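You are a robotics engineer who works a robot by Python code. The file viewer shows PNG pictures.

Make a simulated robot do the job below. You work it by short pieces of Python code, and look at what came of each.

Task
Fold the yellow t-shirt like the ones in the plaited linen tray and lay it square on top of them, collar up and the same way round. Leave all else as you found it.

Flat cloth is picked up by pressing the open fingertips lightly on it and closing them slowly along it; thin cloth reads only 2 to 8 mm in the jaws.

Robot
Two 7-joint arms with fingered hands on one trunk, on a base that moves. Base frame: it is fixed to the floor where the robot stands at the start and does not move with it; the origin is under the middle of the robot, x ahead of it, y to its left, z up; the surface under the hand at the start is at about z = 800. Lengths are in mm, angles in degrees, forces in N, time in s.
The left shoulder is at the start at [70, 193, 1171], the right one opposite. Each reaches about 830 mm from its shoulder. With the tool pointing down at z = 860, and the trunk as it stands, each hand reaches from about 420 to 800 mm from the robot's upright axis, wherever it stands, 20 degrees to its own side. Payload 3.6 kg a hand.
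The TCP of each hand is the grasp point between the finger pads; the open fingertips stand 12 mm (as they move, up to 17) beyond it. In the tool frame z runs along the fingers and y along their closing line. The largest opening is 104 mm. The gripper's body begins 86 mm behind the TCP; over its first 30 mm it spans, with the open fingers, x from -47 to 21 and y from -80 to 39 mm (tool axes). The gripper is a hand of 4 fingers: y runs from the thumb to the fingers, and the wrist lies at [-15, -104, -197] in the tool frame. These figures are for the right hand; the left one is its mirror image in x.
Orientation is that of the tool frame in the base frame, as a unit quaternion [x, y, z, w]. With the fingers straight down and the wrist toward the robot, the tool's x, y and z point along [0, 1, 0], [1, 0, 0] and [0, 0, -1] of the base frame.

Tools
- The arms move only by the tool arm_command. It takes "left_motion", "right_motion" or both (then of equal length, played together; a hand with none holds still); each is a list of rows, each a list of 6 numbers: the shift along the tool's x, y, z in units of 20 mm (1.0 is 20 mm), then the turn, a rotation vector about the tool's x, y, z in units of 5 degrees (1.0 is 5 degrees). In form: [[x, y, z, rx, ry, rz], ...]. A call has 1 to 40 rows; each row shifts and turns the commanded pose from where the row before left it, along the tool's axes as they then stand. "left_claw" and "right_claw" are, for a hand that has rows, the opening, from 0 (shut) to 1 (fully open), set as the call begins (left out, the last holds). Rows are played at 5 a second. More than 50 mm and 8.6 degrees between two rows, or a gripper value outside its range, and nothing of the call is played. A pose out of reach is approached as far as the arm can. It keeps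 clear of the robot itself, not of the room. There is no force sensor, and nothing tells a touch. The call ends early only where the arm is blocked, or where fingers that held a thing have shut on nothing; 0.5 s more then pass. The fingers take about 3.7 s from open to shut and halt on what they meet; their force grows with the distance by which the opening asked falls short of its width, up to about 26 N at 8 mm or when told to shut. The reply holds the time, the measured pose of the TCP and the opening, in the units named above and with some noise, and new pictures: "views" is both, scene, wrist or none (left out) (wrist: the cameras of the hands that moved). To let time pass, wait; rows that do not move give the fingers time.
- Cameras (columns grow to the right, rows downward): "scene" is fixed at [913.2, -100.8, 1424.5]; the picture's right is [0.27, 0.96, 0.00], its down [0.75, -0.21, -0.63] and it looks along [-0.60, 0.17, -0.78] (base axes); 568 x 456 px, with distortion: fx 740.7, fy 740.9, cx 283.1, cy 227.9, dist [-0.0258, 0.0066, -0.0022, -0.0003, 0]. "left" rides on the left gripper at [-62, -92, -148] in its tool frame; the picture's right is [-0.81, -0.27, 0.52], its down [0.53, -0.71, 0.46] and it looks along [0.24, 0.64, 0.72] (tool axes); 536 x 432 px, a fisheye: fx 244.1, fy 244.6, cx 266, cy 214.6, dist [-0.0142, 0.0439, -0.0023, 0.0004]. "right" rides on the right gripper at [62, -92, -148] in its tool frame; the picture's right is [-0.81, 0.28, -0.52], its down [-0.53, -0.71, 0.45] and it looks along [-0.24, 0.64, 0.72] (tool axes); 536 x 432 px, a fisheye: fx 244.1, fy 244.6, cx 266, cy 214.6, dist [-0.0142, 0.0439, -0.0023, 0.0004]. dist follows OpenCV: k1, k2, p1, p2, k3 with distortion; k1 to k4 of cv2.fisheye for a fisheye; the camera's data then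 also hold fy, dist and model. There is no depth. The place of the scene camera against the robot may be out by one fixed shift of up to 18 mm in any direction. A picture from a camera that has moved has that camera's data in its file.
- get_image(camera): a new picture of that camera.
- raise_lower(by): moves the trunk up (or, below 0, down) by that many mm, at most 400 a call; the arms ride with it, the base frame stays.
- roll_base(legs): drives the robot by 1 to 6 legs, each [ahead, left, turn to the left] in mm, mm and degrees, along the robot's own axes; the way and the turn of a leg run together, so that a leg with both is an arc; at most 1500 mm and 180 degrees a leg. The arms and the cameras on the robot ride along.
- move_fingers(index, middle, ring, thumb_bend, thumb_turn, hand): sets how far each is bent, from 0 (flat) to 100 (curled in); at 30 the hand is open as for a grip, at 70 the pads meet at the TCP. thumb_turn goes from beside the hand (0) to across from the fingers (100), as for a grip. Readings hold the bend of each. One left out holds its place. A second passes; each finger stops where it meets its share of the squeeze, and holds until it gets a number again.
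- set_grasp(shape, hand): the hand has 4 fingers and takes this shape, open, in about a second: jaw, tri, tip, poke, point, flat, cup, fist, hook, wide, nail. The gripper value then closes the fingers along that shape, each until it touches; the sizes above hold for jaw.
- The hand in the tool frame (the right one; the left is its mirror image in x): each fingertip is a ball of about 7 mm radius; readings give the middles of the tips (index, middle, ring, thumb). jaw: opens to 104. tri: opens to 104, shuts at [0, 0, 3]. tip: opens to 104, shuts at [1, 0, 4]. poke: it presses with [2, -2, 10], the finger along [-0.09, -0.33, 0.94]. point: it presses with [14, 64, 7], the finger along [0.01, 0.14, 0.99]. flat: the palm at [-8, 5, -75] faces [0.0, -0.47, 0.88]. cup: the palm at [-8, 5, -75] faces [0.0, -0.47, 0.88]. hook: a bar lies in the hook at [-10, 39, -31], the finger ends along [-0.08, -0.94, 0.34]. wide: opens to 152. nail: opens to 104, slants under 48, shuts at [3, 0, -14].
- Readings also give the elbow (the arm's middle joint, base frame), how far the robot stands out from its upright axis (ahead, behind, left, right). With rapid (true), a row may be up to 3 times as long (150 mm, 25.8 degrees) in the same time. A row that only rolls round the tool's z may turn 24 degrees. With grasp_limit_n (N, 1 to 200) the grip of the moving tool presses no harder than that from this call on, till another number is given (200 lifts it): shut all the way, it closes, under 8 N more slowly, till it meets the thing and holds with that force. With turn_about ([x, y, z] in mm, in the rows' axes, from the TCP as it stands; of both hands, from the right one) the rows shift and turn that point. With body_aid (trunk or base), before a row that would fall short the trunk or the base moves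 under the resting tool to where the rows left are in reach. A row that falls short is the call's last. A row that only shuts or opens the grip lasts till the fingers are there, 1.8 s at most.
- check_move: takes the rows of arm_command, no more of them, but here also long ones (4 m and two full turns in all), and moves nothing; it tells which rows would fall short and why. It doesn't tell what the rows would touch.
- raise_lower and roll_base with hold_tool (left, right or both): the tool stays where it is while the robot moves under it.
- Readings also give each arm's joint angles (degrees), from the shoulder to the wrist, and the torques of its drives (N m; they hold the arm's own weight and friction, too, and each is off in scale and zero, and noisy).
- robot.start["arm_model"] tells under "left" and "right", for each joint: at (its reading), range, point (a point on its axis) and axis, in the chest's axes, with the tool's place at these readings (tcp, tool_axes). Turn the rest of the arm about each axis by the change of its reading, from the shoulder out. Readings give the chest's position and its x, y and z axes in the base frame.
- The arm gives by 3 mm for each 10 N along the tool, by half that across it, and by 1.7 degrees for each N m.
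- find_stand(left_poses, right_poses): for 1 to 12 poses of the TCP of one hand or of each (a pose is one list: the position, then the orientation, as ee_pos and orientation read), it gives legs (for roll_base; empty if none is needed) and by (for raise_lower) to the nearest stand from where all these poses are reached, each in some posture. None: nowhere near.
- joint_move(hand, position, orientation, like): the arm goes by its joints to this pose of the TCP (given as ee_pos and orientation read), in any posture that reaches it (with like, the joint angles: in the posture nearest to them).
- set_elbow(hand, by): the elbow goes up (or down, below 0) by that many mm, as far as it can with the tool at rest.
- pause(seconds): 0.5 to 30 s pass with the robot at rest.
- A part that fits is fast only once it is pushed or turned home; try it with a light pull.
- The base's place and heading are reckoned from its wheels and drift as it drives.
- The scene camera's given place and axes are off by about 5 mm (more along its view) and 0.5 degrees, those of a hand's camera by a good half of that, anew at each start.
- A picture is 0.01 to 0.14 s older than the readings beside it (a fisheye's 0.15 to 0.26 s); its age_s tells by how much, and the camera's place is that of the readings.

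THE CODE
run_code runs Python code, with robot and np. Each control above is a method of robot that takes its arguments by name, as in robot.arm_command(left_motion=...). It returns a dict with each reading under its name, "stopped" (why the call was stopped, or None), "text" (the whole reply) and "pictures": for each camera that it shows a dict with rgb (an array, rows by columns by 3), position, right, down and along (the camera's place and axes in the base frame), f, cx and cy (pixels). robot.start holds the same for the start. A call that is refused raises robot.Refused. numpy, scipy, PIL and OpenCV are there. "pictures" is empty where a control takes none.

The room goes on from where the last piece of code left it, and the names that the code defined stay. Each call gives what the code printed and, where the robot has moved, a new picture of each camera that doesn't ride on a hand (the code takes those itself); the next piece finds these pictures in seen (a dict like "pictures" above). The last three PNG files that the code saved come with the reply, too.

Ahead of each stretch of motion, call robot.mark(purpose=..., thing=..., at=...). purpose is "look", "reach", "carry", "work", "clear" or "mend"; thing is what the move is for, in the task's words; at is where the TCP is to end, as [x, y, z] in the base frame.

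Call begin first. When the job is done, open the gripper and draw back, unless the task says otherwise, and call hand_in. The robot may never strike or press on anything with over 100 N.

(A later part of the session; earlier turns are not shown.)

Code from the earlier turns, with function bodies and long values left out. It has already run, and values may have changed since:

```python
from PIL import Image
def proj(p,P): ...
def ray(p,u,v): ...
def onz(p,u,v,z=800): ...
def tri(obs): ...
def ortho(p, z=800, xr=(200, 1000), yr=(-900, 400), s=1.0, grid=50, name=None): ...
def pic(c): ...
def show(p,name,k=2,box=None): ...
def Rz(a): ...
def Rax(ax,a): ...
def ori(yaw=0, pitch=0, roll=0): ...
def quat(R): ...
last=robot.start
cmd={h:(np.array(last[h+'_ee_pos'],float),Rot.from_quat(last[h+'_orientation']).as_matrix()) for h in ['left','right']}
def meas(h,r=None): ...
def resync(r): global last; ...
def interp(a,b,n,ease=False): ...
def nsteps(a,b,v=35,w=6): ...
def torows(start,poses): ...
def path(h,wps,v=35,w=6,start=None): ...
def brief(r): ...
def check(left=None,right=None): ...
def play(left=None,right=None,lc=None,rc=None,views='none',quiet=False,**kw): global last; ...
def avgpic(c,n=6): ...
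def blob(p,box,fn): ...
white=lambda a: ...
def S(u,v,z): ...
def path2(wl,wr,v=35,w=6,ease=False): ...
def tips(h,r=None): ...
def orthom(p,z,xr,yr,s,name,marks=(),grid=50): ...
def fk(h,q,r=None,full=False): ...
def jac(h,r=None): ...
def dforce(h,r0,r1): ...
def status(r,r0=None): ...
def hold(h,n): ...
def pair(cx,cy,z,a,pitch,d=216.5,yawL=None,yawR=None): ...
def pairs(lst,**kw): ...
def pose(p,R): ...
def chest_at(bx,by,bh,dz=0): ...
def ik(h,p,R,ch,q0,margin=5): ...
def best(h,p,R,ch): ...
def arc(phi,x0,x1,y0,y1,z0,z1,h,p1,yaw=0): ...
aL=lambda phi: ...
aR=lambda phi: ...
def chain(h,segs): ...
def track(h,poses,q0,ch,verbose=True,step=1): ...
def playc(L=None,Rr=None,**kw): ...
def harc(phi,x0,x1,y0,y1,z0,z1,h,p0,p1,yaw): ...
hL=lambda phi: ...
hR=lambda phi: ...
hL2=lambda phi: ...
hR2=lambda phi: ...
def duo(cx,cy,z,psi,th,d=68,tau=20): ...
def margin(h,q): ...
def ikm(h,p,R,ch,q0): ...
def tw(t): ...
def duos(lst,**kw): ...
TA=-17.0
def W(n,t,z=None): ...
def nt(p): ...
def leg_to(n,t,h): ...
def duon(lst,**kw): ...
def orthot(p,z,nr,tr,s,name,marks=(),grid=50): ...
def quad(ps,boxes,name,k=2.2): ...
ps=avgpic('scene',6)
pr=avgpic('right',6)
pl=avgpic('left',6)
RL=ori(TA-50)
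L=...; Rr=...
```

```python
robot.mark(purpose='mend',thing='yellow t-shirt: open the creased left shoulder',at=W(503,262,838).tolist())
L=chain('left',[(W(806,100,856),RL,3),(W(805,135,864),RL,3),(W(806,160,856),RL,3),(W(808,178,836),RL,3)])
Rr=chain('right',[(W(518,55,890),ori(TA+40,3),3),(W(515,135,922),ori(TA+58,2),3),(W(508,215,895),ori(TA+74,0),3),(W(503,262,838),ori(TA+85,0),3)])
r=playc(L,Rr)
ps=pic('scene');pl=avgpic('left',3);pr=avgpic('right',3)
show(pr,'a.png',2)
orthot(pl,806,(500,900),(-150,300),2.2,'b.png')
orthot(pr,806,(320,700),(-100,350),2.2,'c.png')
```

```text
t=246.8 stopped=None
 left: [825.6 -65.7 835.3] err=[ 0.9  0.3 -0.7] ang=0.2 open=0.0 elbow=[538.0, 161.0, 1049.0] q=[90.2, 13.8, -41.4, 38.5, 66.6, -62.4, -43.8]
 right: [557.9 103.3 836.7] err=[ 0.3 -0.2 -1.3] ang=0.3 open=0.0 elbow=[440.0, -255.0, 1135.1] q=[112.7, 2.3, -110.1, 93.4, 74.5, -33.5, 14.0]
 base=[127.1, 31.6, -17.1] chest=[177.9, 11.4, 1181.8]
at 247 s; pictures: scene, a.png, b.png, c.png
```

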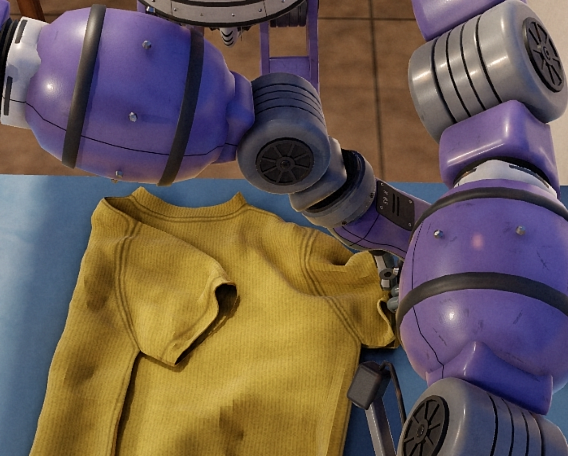

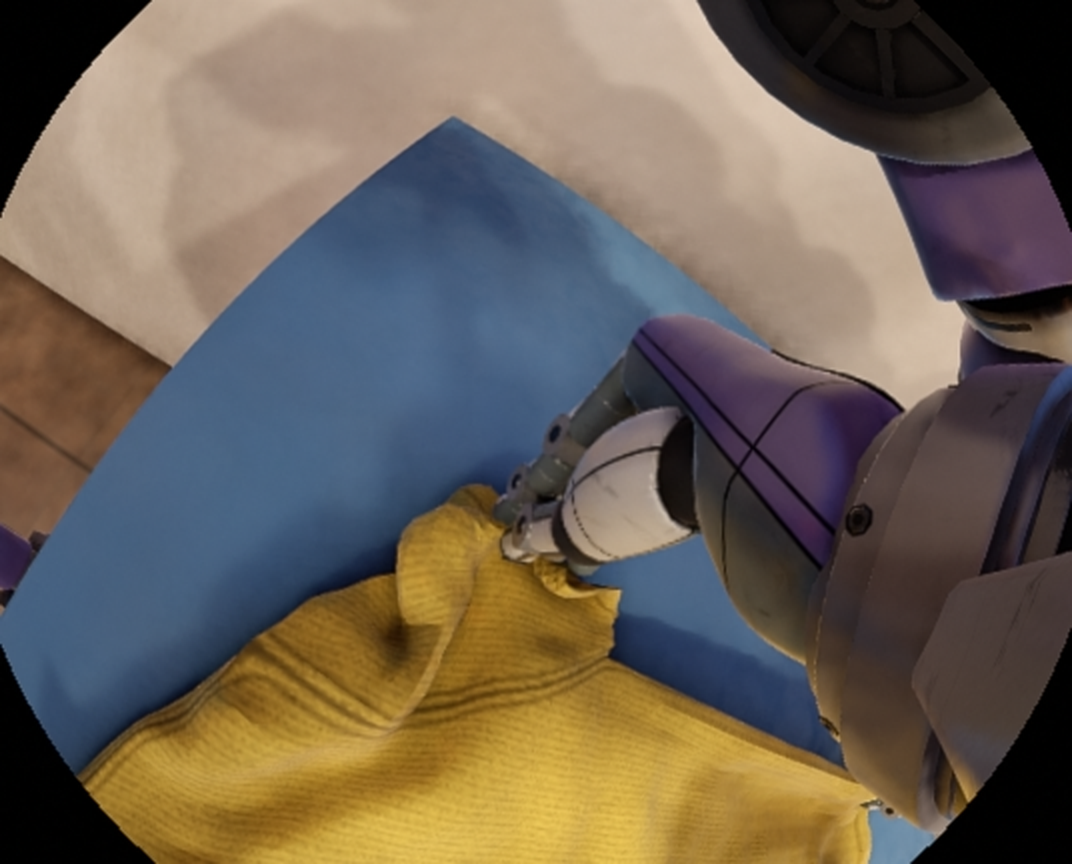

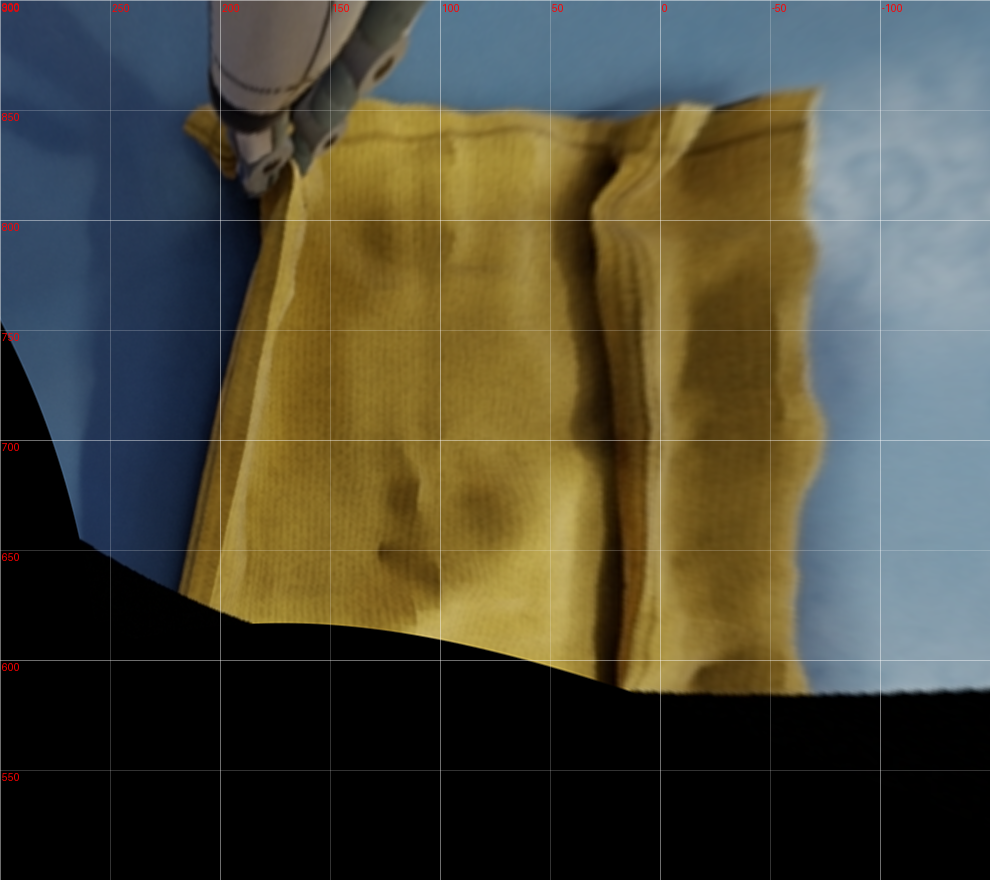

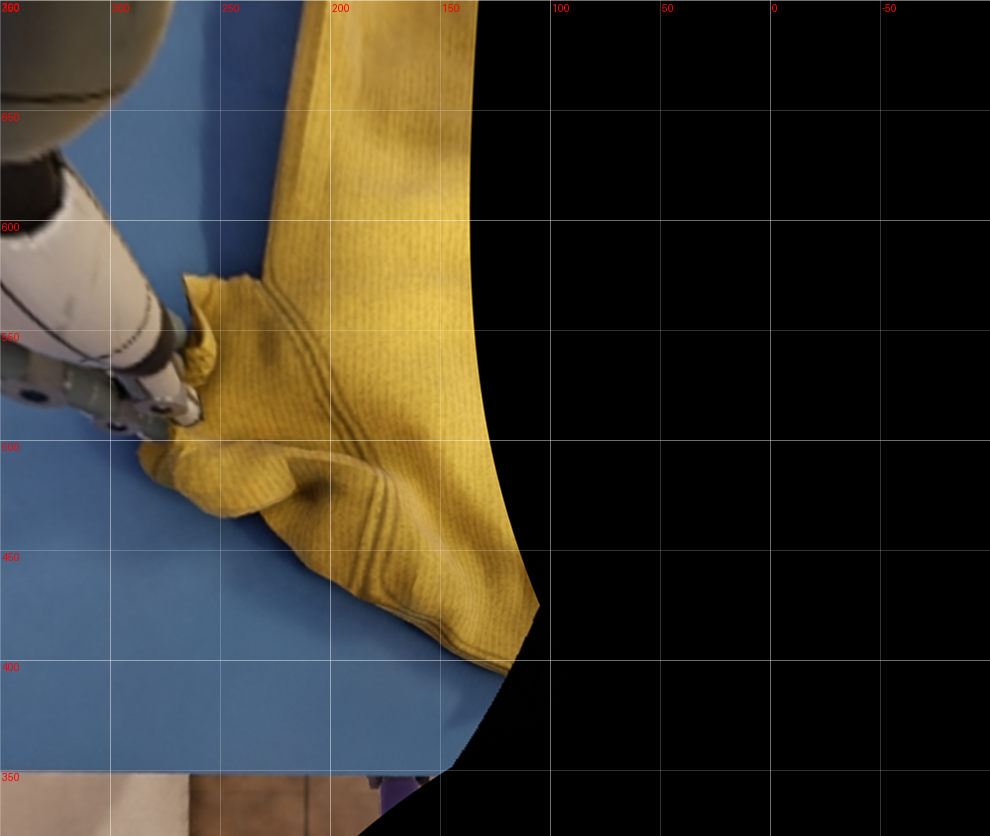

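```python
ps=avgpic('scene',5);pr=avgpic('right',5)
orthot(ps,806,(320,700),(-100,350),2.4,'a.png')
show(pr,'b.png',5,(150,200,350,390))
show(ps,'c.png',6,(270,200,430,370))
```

```text
at 247 s; pictures: a.png, b.png, c.png
```

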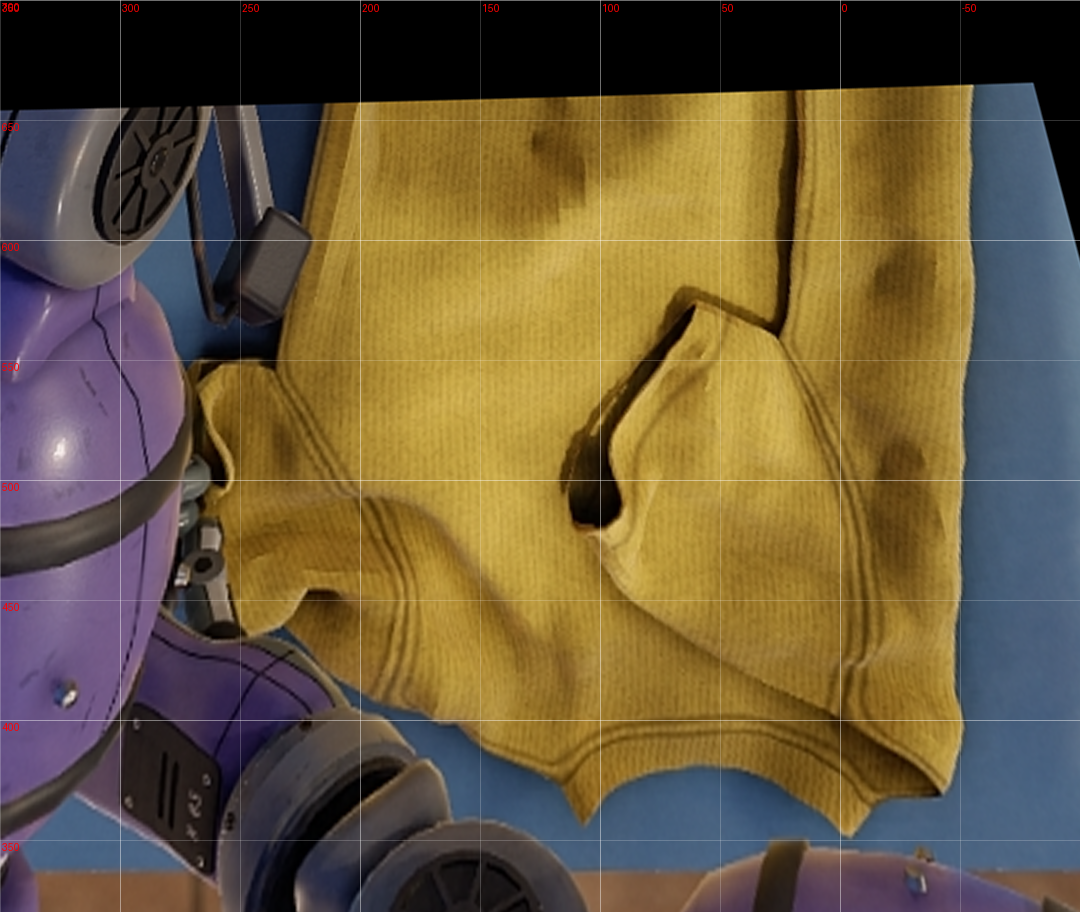

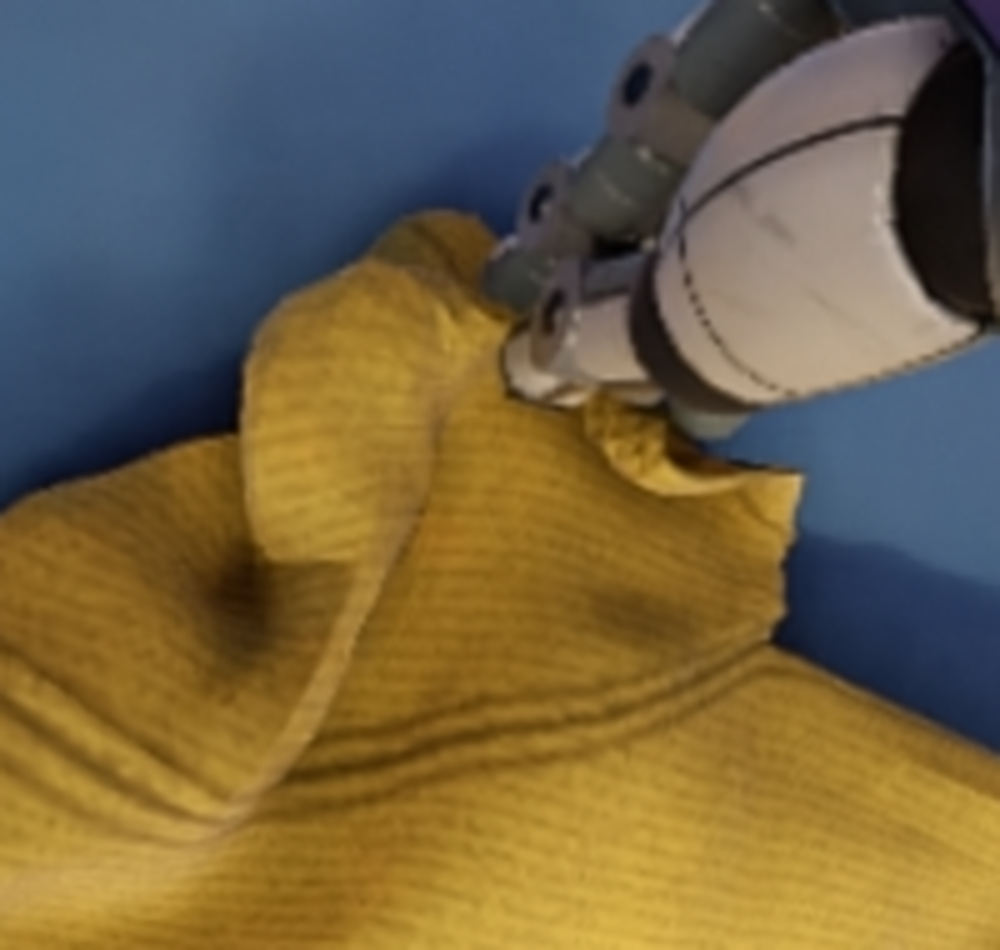

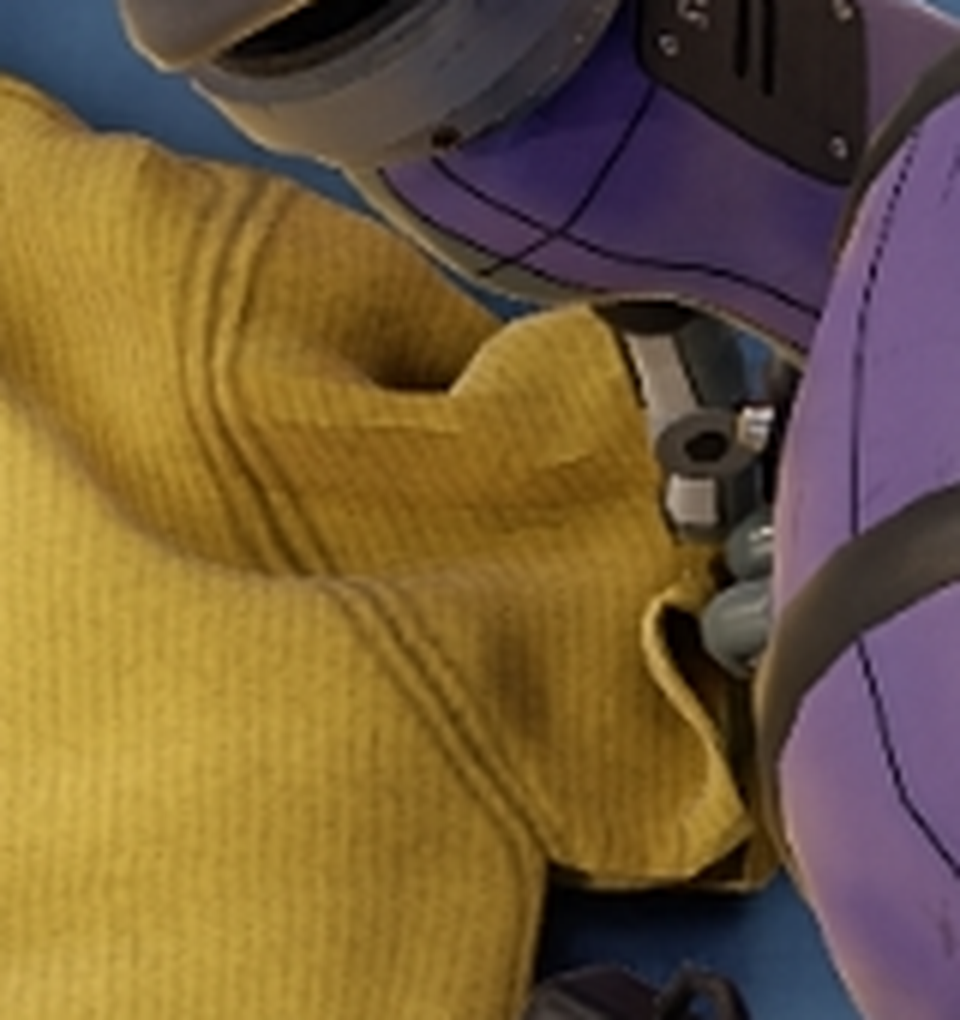

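```python
robot.mark(purpose='work',thing='yellow t-shirt: fold the left side in',at=W(808,95,828).tolist())
L=chain('left',[(W(807,165,850),RL,2),(W(806,140,858),RL,3),(W(806,115,852),RL,3),(W(807,100,838),RL,2)])
Rr=chain('right',[(W(503,225,885),ori(TA+83,0),2),(W(503,150,915),ori(TA+78,0),3),(W(504,78,892),ori(TA+72,0),3),(W(505,42,856),ori(TA+68,0),2)])
r=playc(L,Rr)
ps=pic('scene');pl=avgpic('left',3);pr=avgpic('right',3)
orthot(ps,808,(320,700),(-150,300),2.2,'a.png')
orthot(pl,806,(550,900),(-150,300),2.2,'b.png')
orthot(pr,808,(320,700),(-150,300),2.2,'c.png')
```

```text
t=249.9 stopped=None
 left: [ 801.7 -140.4  837.7] err=[ 0.7 -0.1 -0.3] ang=0.2 open=0.0 elbow=[531.0, 117.0, 1053.0] q=[91.4, 5.9, -43.9, 36.9, 61.8, -59.6, -36.5]
 right: [ 496.3 -107.3  855.9] err=[ 1.1  0.2 -0.1] ang=0.2 open=0.0 elbow=[315.0, -436.0, 1157.0] q=[117.0, 43.5, -114.3, 125.7, 56.8, -35.9, 28.1]
 base=[127.1, 31.6, -17.1] chest=[178.0, 11.5, 1181.9]
at 250 s; pictures: scene, a.png, b.png, c.png
```

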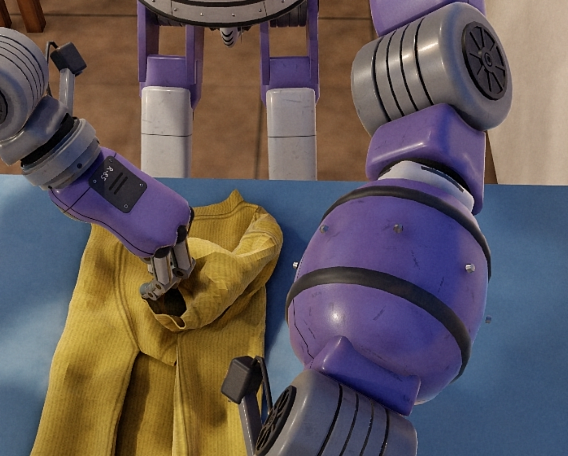

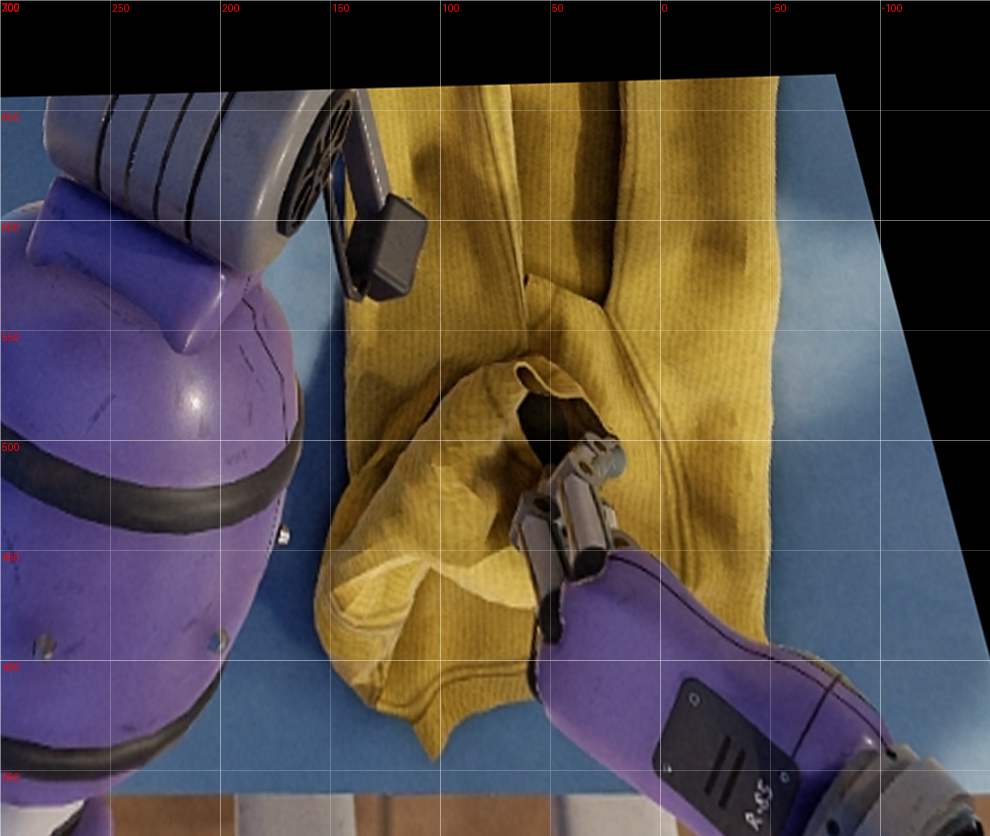

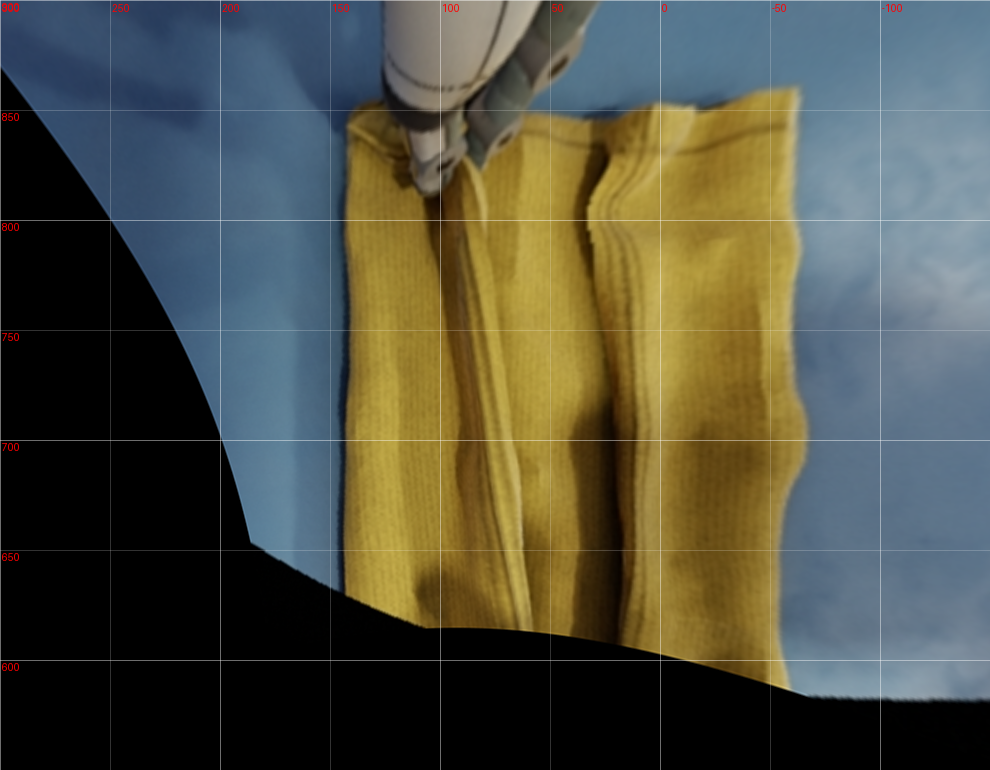

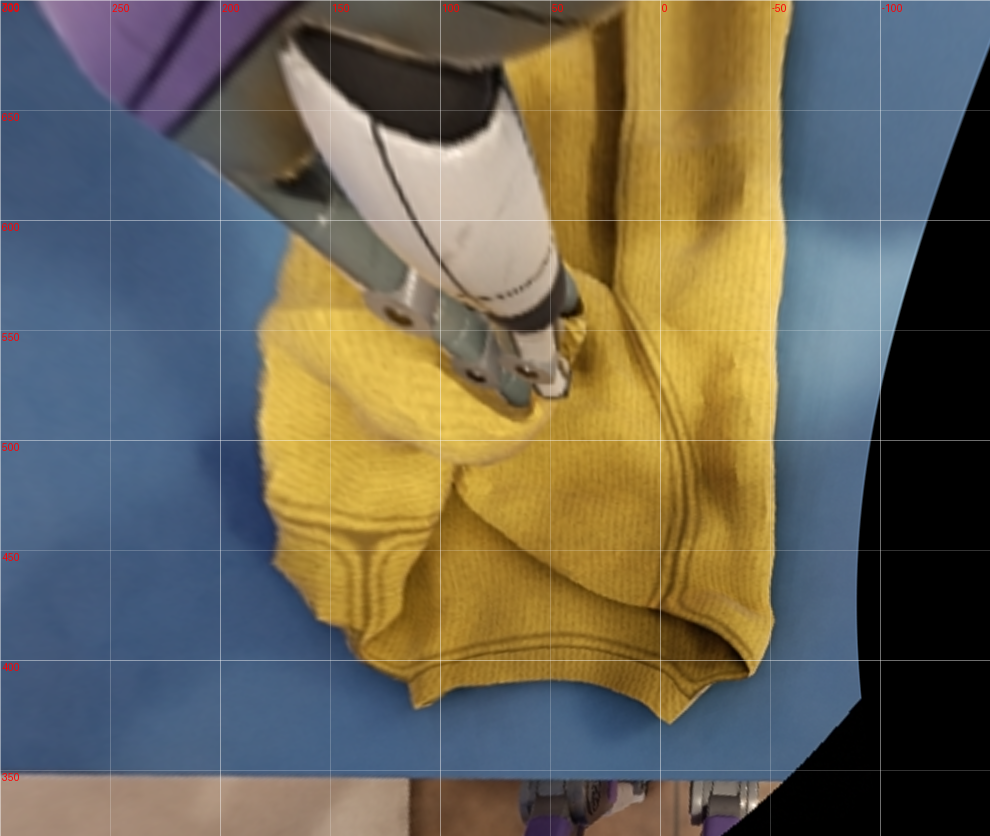

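```python
RR=cmd['right'][1]
L=chain('left',[(W(808,88,826),RL,3)])
Rr=chain('right',[(W(502,28,832),RR,3)])
L2=[L[-1]]*3+interp(L[-1],(W(816,64,827),ori(TA-45,5)),2)+interp((W(816,64,827),ori(TA-45,5)),(W(821,42,835),ori(TA-39,10)),2)+interp((W(821,42,835),ori(TA-39,10)),(W(800,90,900),ori(TA-36,10)),3)
R2=[Rr[-1]]*3+interp(Rr[-1],(W(496,4,836),RR),2)+interp((W(496,4,836),RR),(W(496,-16,850),RR),2)+interp((W(496,-16,850),RR),(W(505,-25,900),ori(TA+55,3)),3)
t=check(L+L2,Rr+R2);print(t)
if t.startswith('every'):
    r=playc(L,Rr,quiet=True)
    robot.mark(purpose='clear',thing='yellow t-shirt: let go of the left flap',at=W(800,90,900).tolist())
    r=playc(L2,R2,lc=0.25,rc=0.3)
    ps=avgpic('scene',3);pl=avgpic('left',3);pr=avgpic('right',3)
    orthot(ps,808,(320,700),(-150,300),2.2,'a.png')
    orthot(pl,806,(550,900),(-150,300),2.2,'b.png')
    orthot(pr,808,(320,700),(-150,300),2.2,'c.png')
```

```text
every row is in reach
left fingertips at the last pose, as now bent (base frame): [[791.0, -157.0, 896.0], [803.0, -147.0, 896.0], [814.0, -131.0, 900.0], [788.0, -143.0, 895.0]]
right fingertips at the last pose, as now bent (base frame): [[474.0, -164.0, 896.0], [484.0, -176.0, 894.0], [493.0, -194.0, 900.0], [472.0, -175.0, 895.0]]
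t=254.5 stopped=None
 left: [ 792.  -147.5  899.4] err=[ 0.6  0.3 -0.6] ang=0.1 open=27.4 elbow=[525.0, 177.0, 1021.0] q=[84.2, 16.2, -45.0, 69.0, 48.3, -58.0, -2.7]
 right: [ 476.1 -172.2  899.9] err=[ 0.5 -0.6 -0.1] ang=0.5 open=32.3 elbow=[230.0, -478.0, 1173.0] q=[121.8, 60.9, -113.4, 136.4, 53.9, -39.5, 35.1]
 base=[127.1, 31.6, -17.1] chest=[178.2, 11.3, 1181.6]
at 254 s; pictures: scene, a.png, b.png, c.png
```

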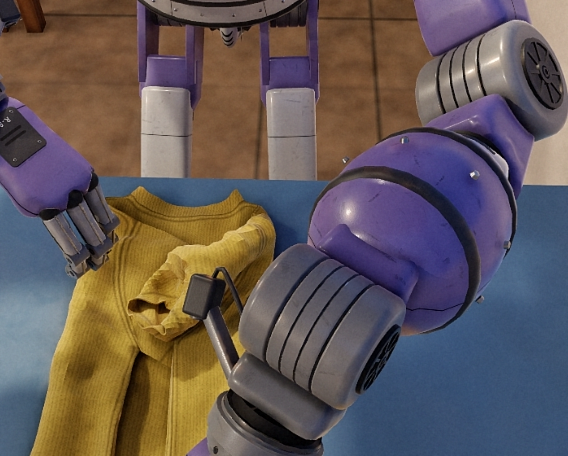

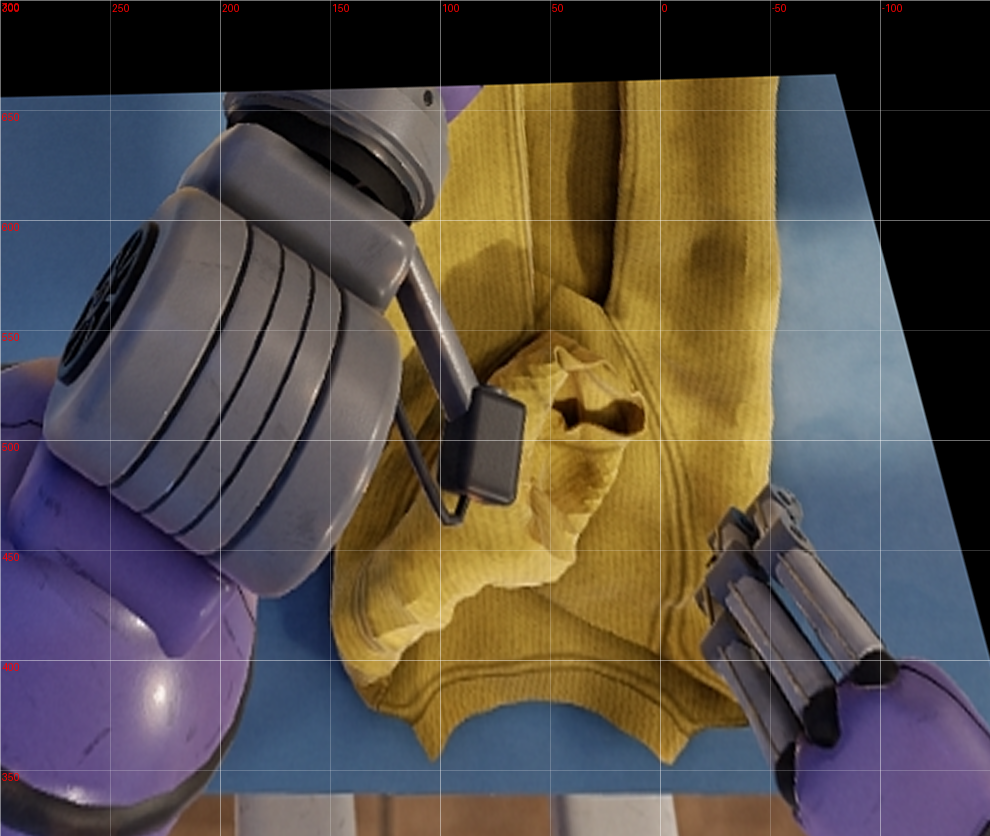

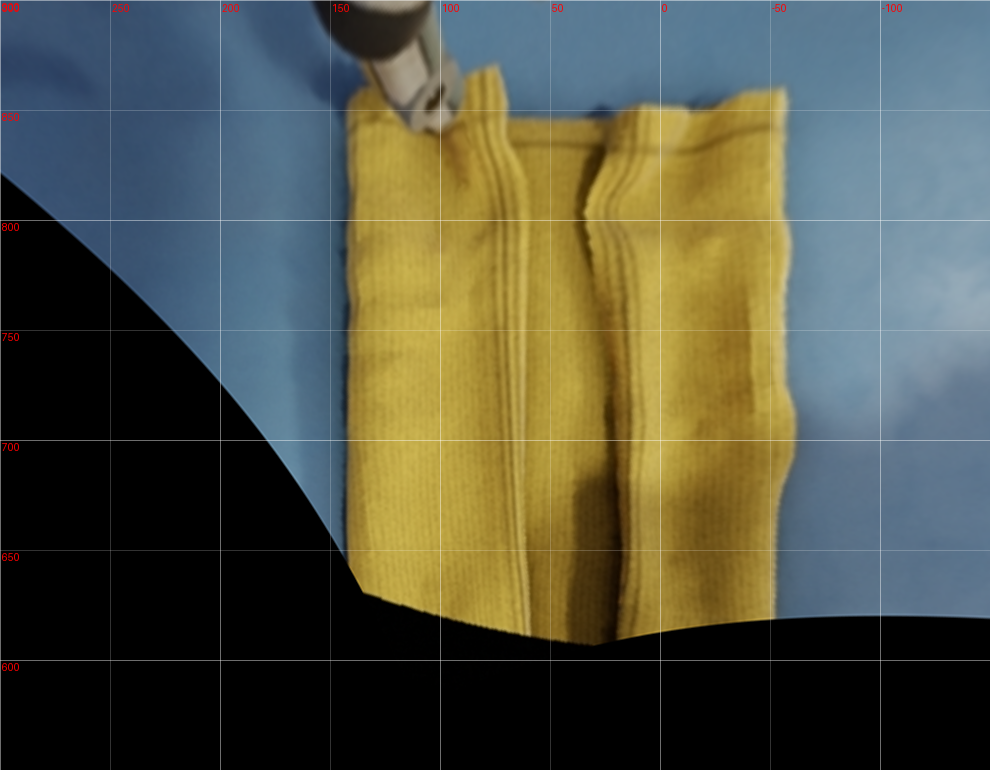

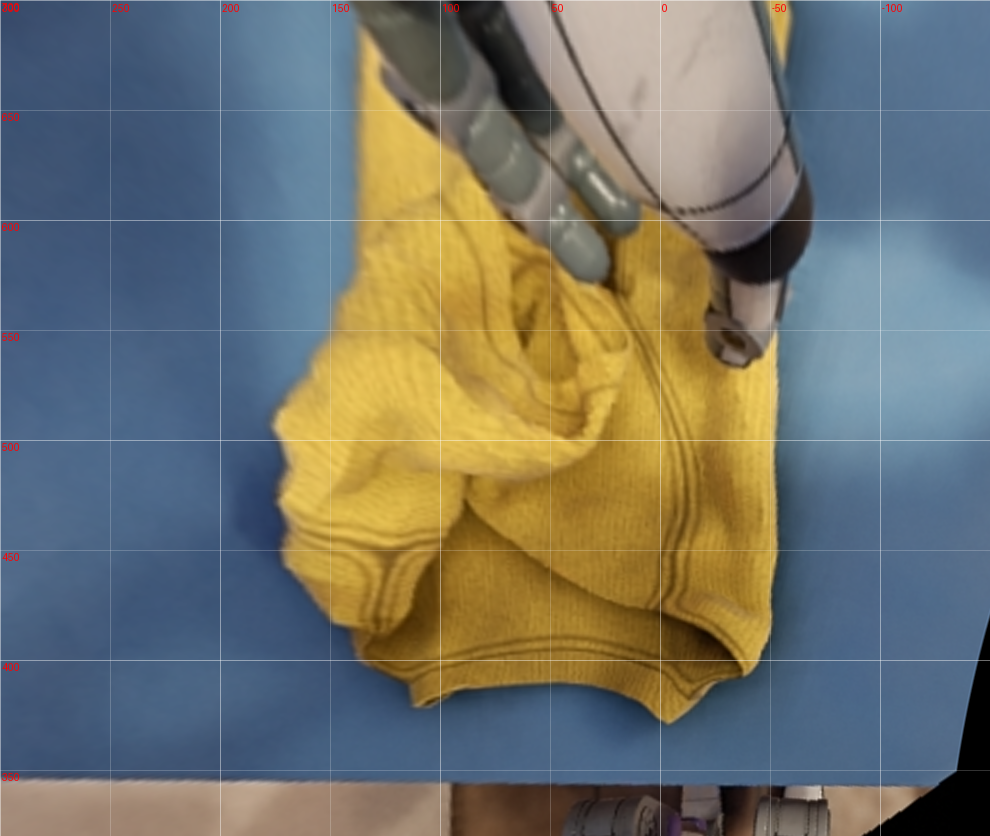

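```python
ps=avgpic('scene',6);pr=avgpic('right',6)
show(ps,'a.png',6,(110,180,290,360))
show(pr,'b.png',4,(20,180,290,420))
print(nt(pr['position']),nt(ps['position']))
```

```text
[ 396.79367246  -70.99071414 1043.6       ] [ 902.73933381  170.69395183 1424.5       ]
at 254 s; pictures: a.png, b.png
```

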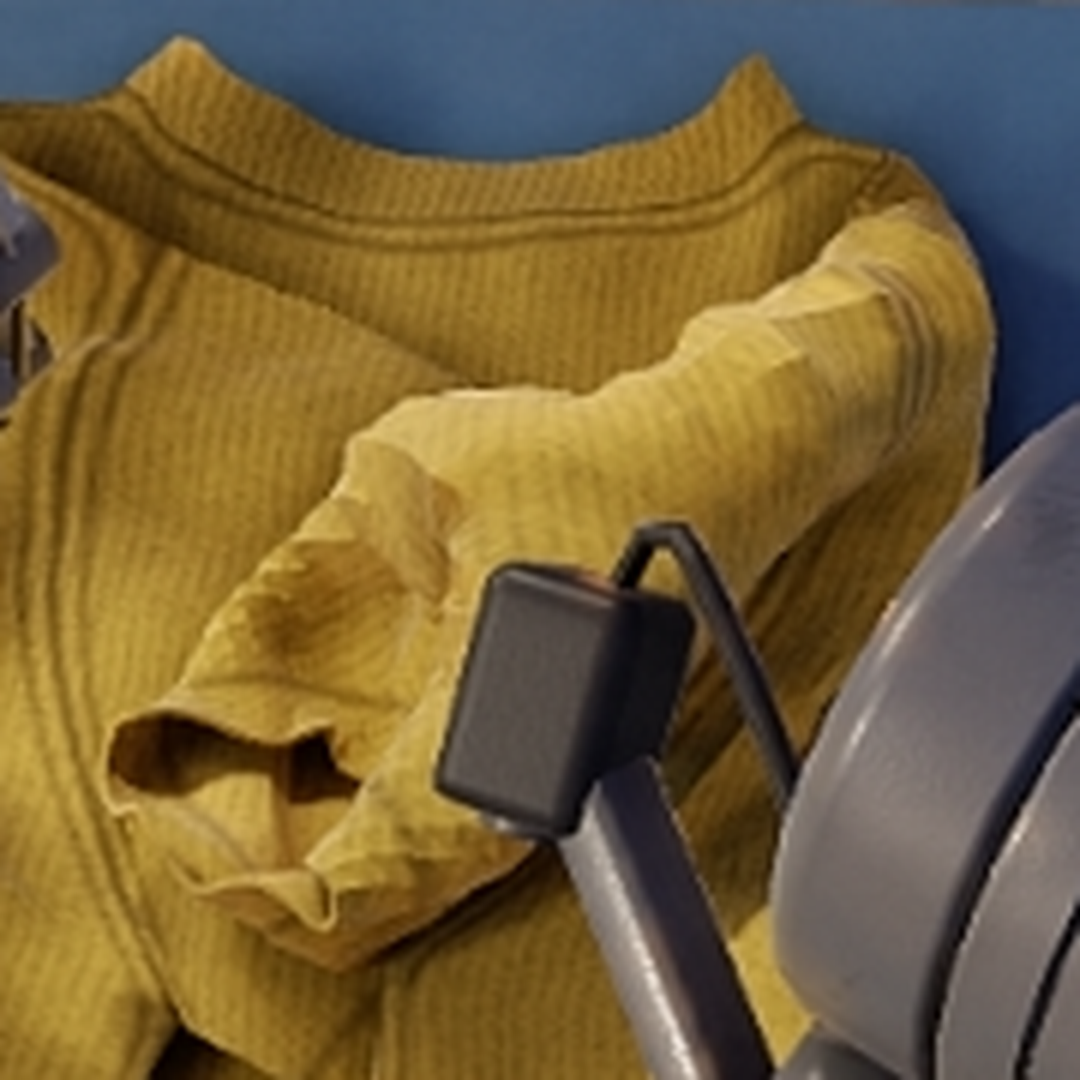

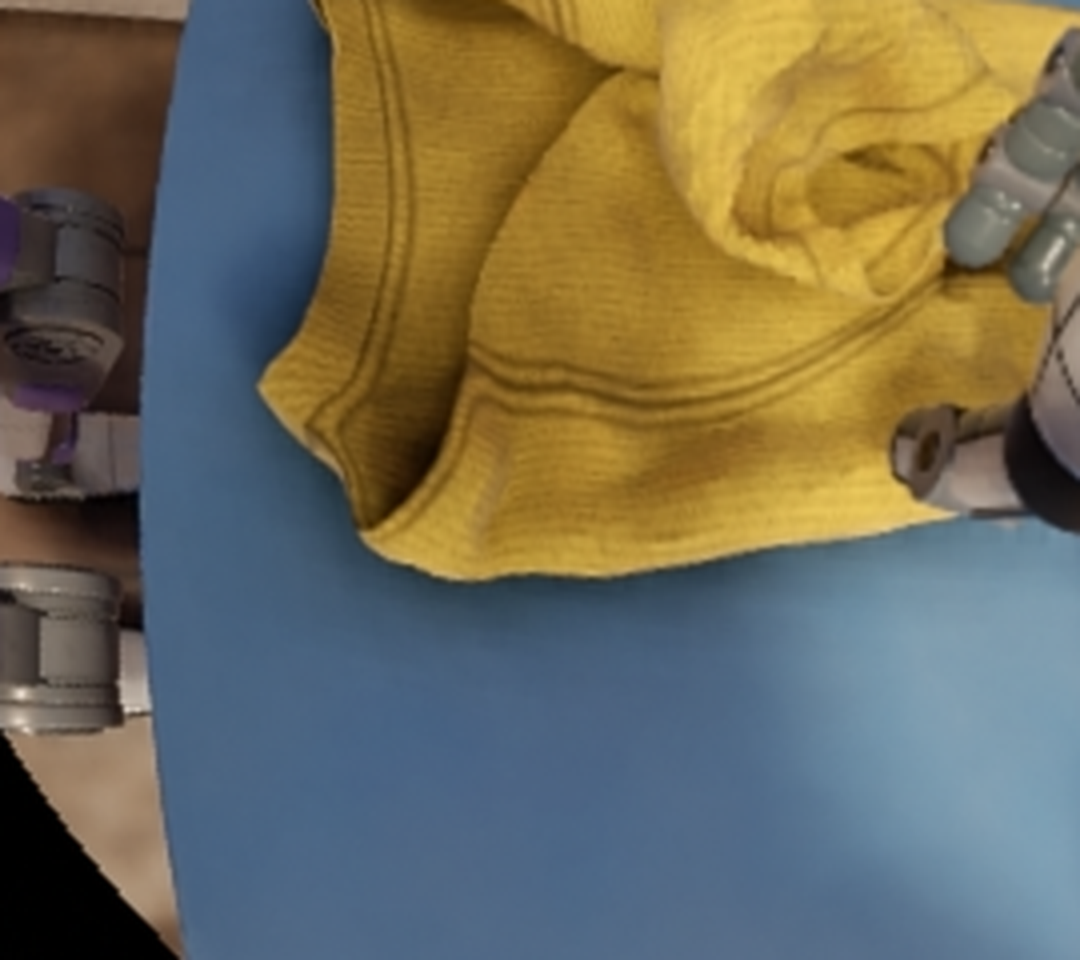

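```python
ims=[]
for z in [830,850]:
    for p in (ps,pr):
        orthot(p,z,(390,610),(-20,170),2.6,'t.png',grid=25); ims.append(Image.open('t.png').copy())
w,h=ims[0].size;I=Image.new('RGB',(2*w,2*h))
for i,m in enumerate(ims): I.paste(m,((i%2)*w,(i//2)*h))
I.save('a.png')
show(pr,'b.png',5,(90,90,300,290))
import os; os.remove('t.png')
```

```text
at 254 s; pictures: a.png, b.png
```

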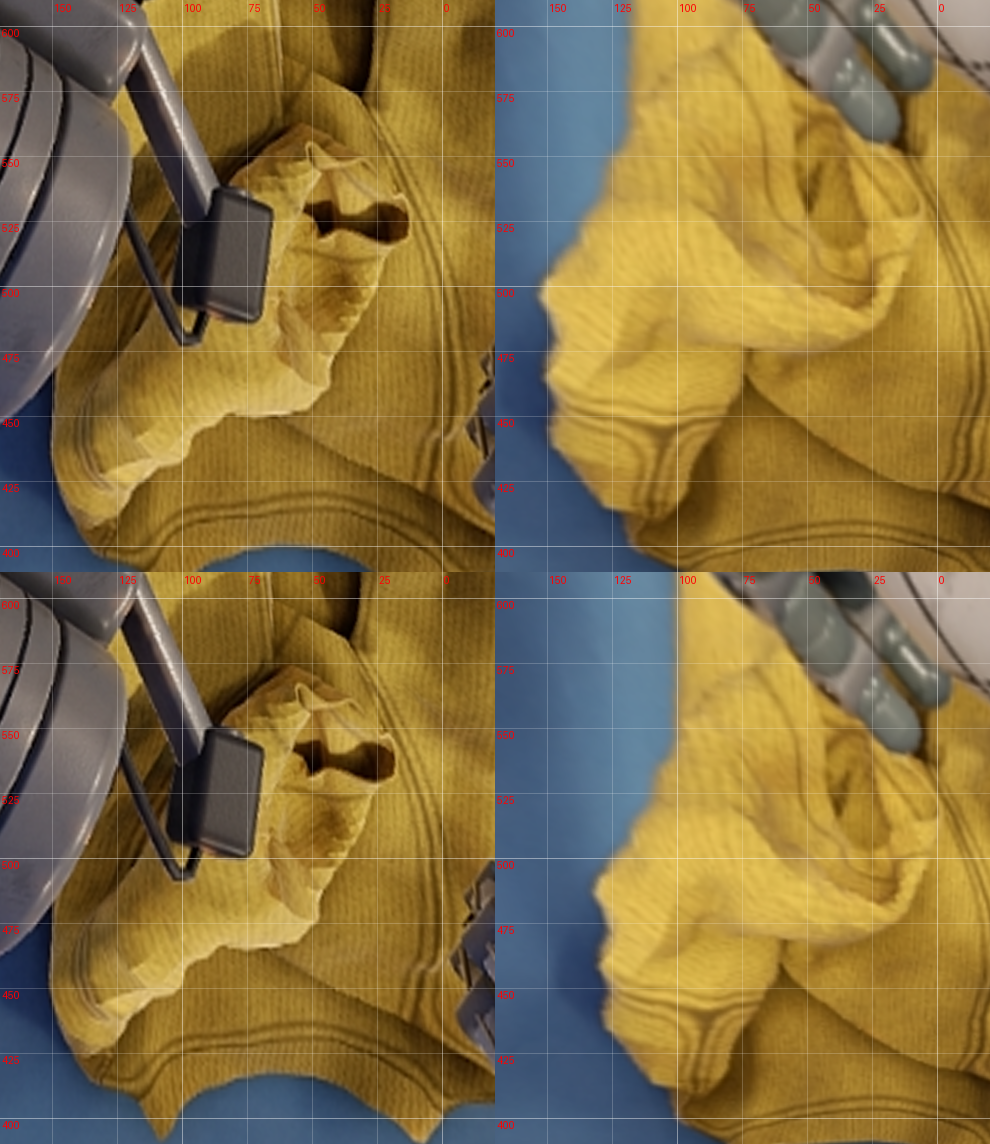

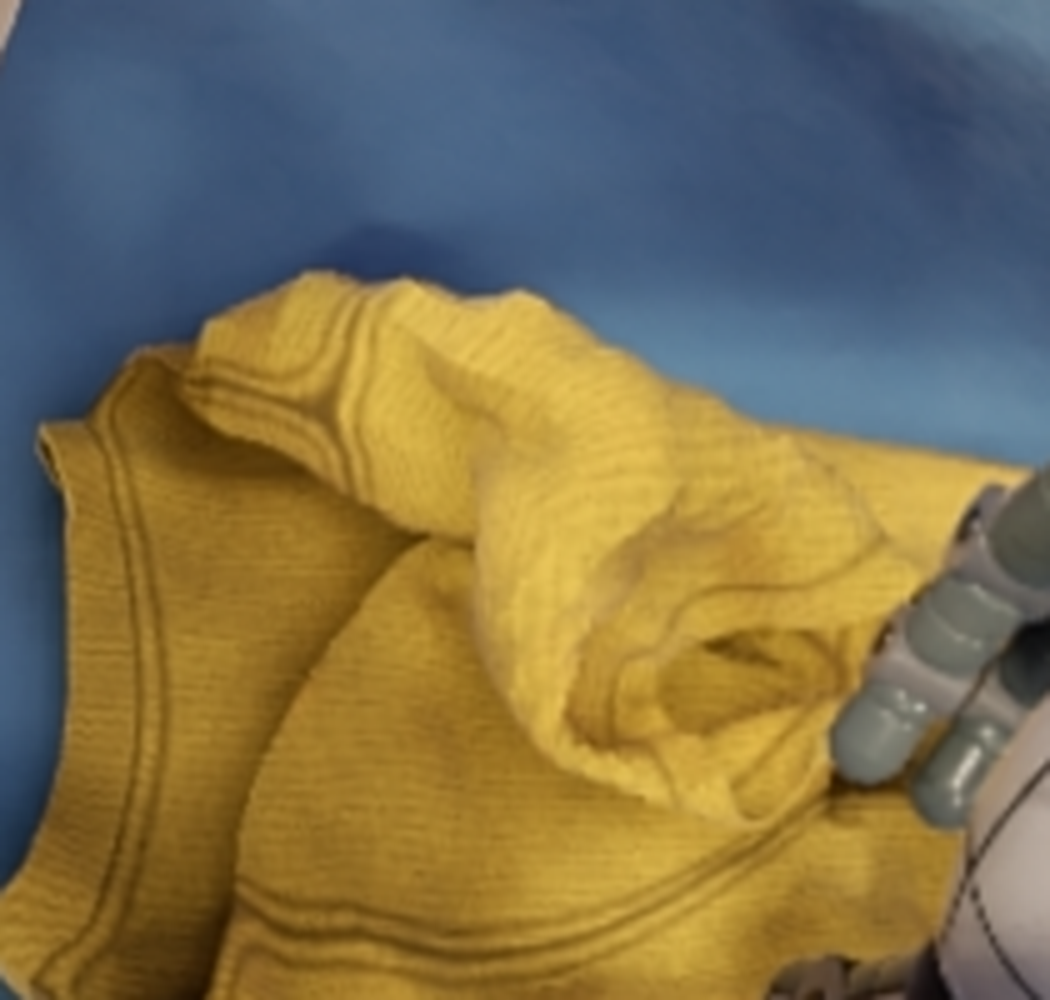

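```python
robot.mark(purpose='mend',thing='yellow t-shirt: rolled left sleeve',at=W(503,50,824).tolist())
Rr=chain('right',[(W(503,46,878),ori(TA+55,0),4)])
r=playc(None,Rr,rc=0.24)
ps=avgpic('scene',4);pr=avgpic('right',6)
show(pr,'a.png',4,(90,130,360,390))
orthot(pr,835,(390,610),(-20,170),4.5,'b.png',grid=25)
pr2=pr
```

```text
t=255.7 stopped=None
 left: [ 791.9 -147.7  899.7] err=[ 0.5  0.1 -0.3] ang=0.1 open=27.4 elbow=[525.0, 176.0, 1021.0] q=[84.3, 16.1, -45.0, 69.0, 48.3, -58.0, -2.8]
 right: [ 494.6 -102.6  877.5] err=[ 0.1  0.5 -0.5] ang=0.2 open=25.8 elbow=[316.0, -436.0, 1155.0] q=[116.1, 43.5, -109.8, 131.7, 46.7, -47.5, 49.6]
 base=[127.1, 31.6, -17.1] chest=[178.0, 11.5, 1181.6]
at 256 s; pictures: scene, a.png, b.png
```

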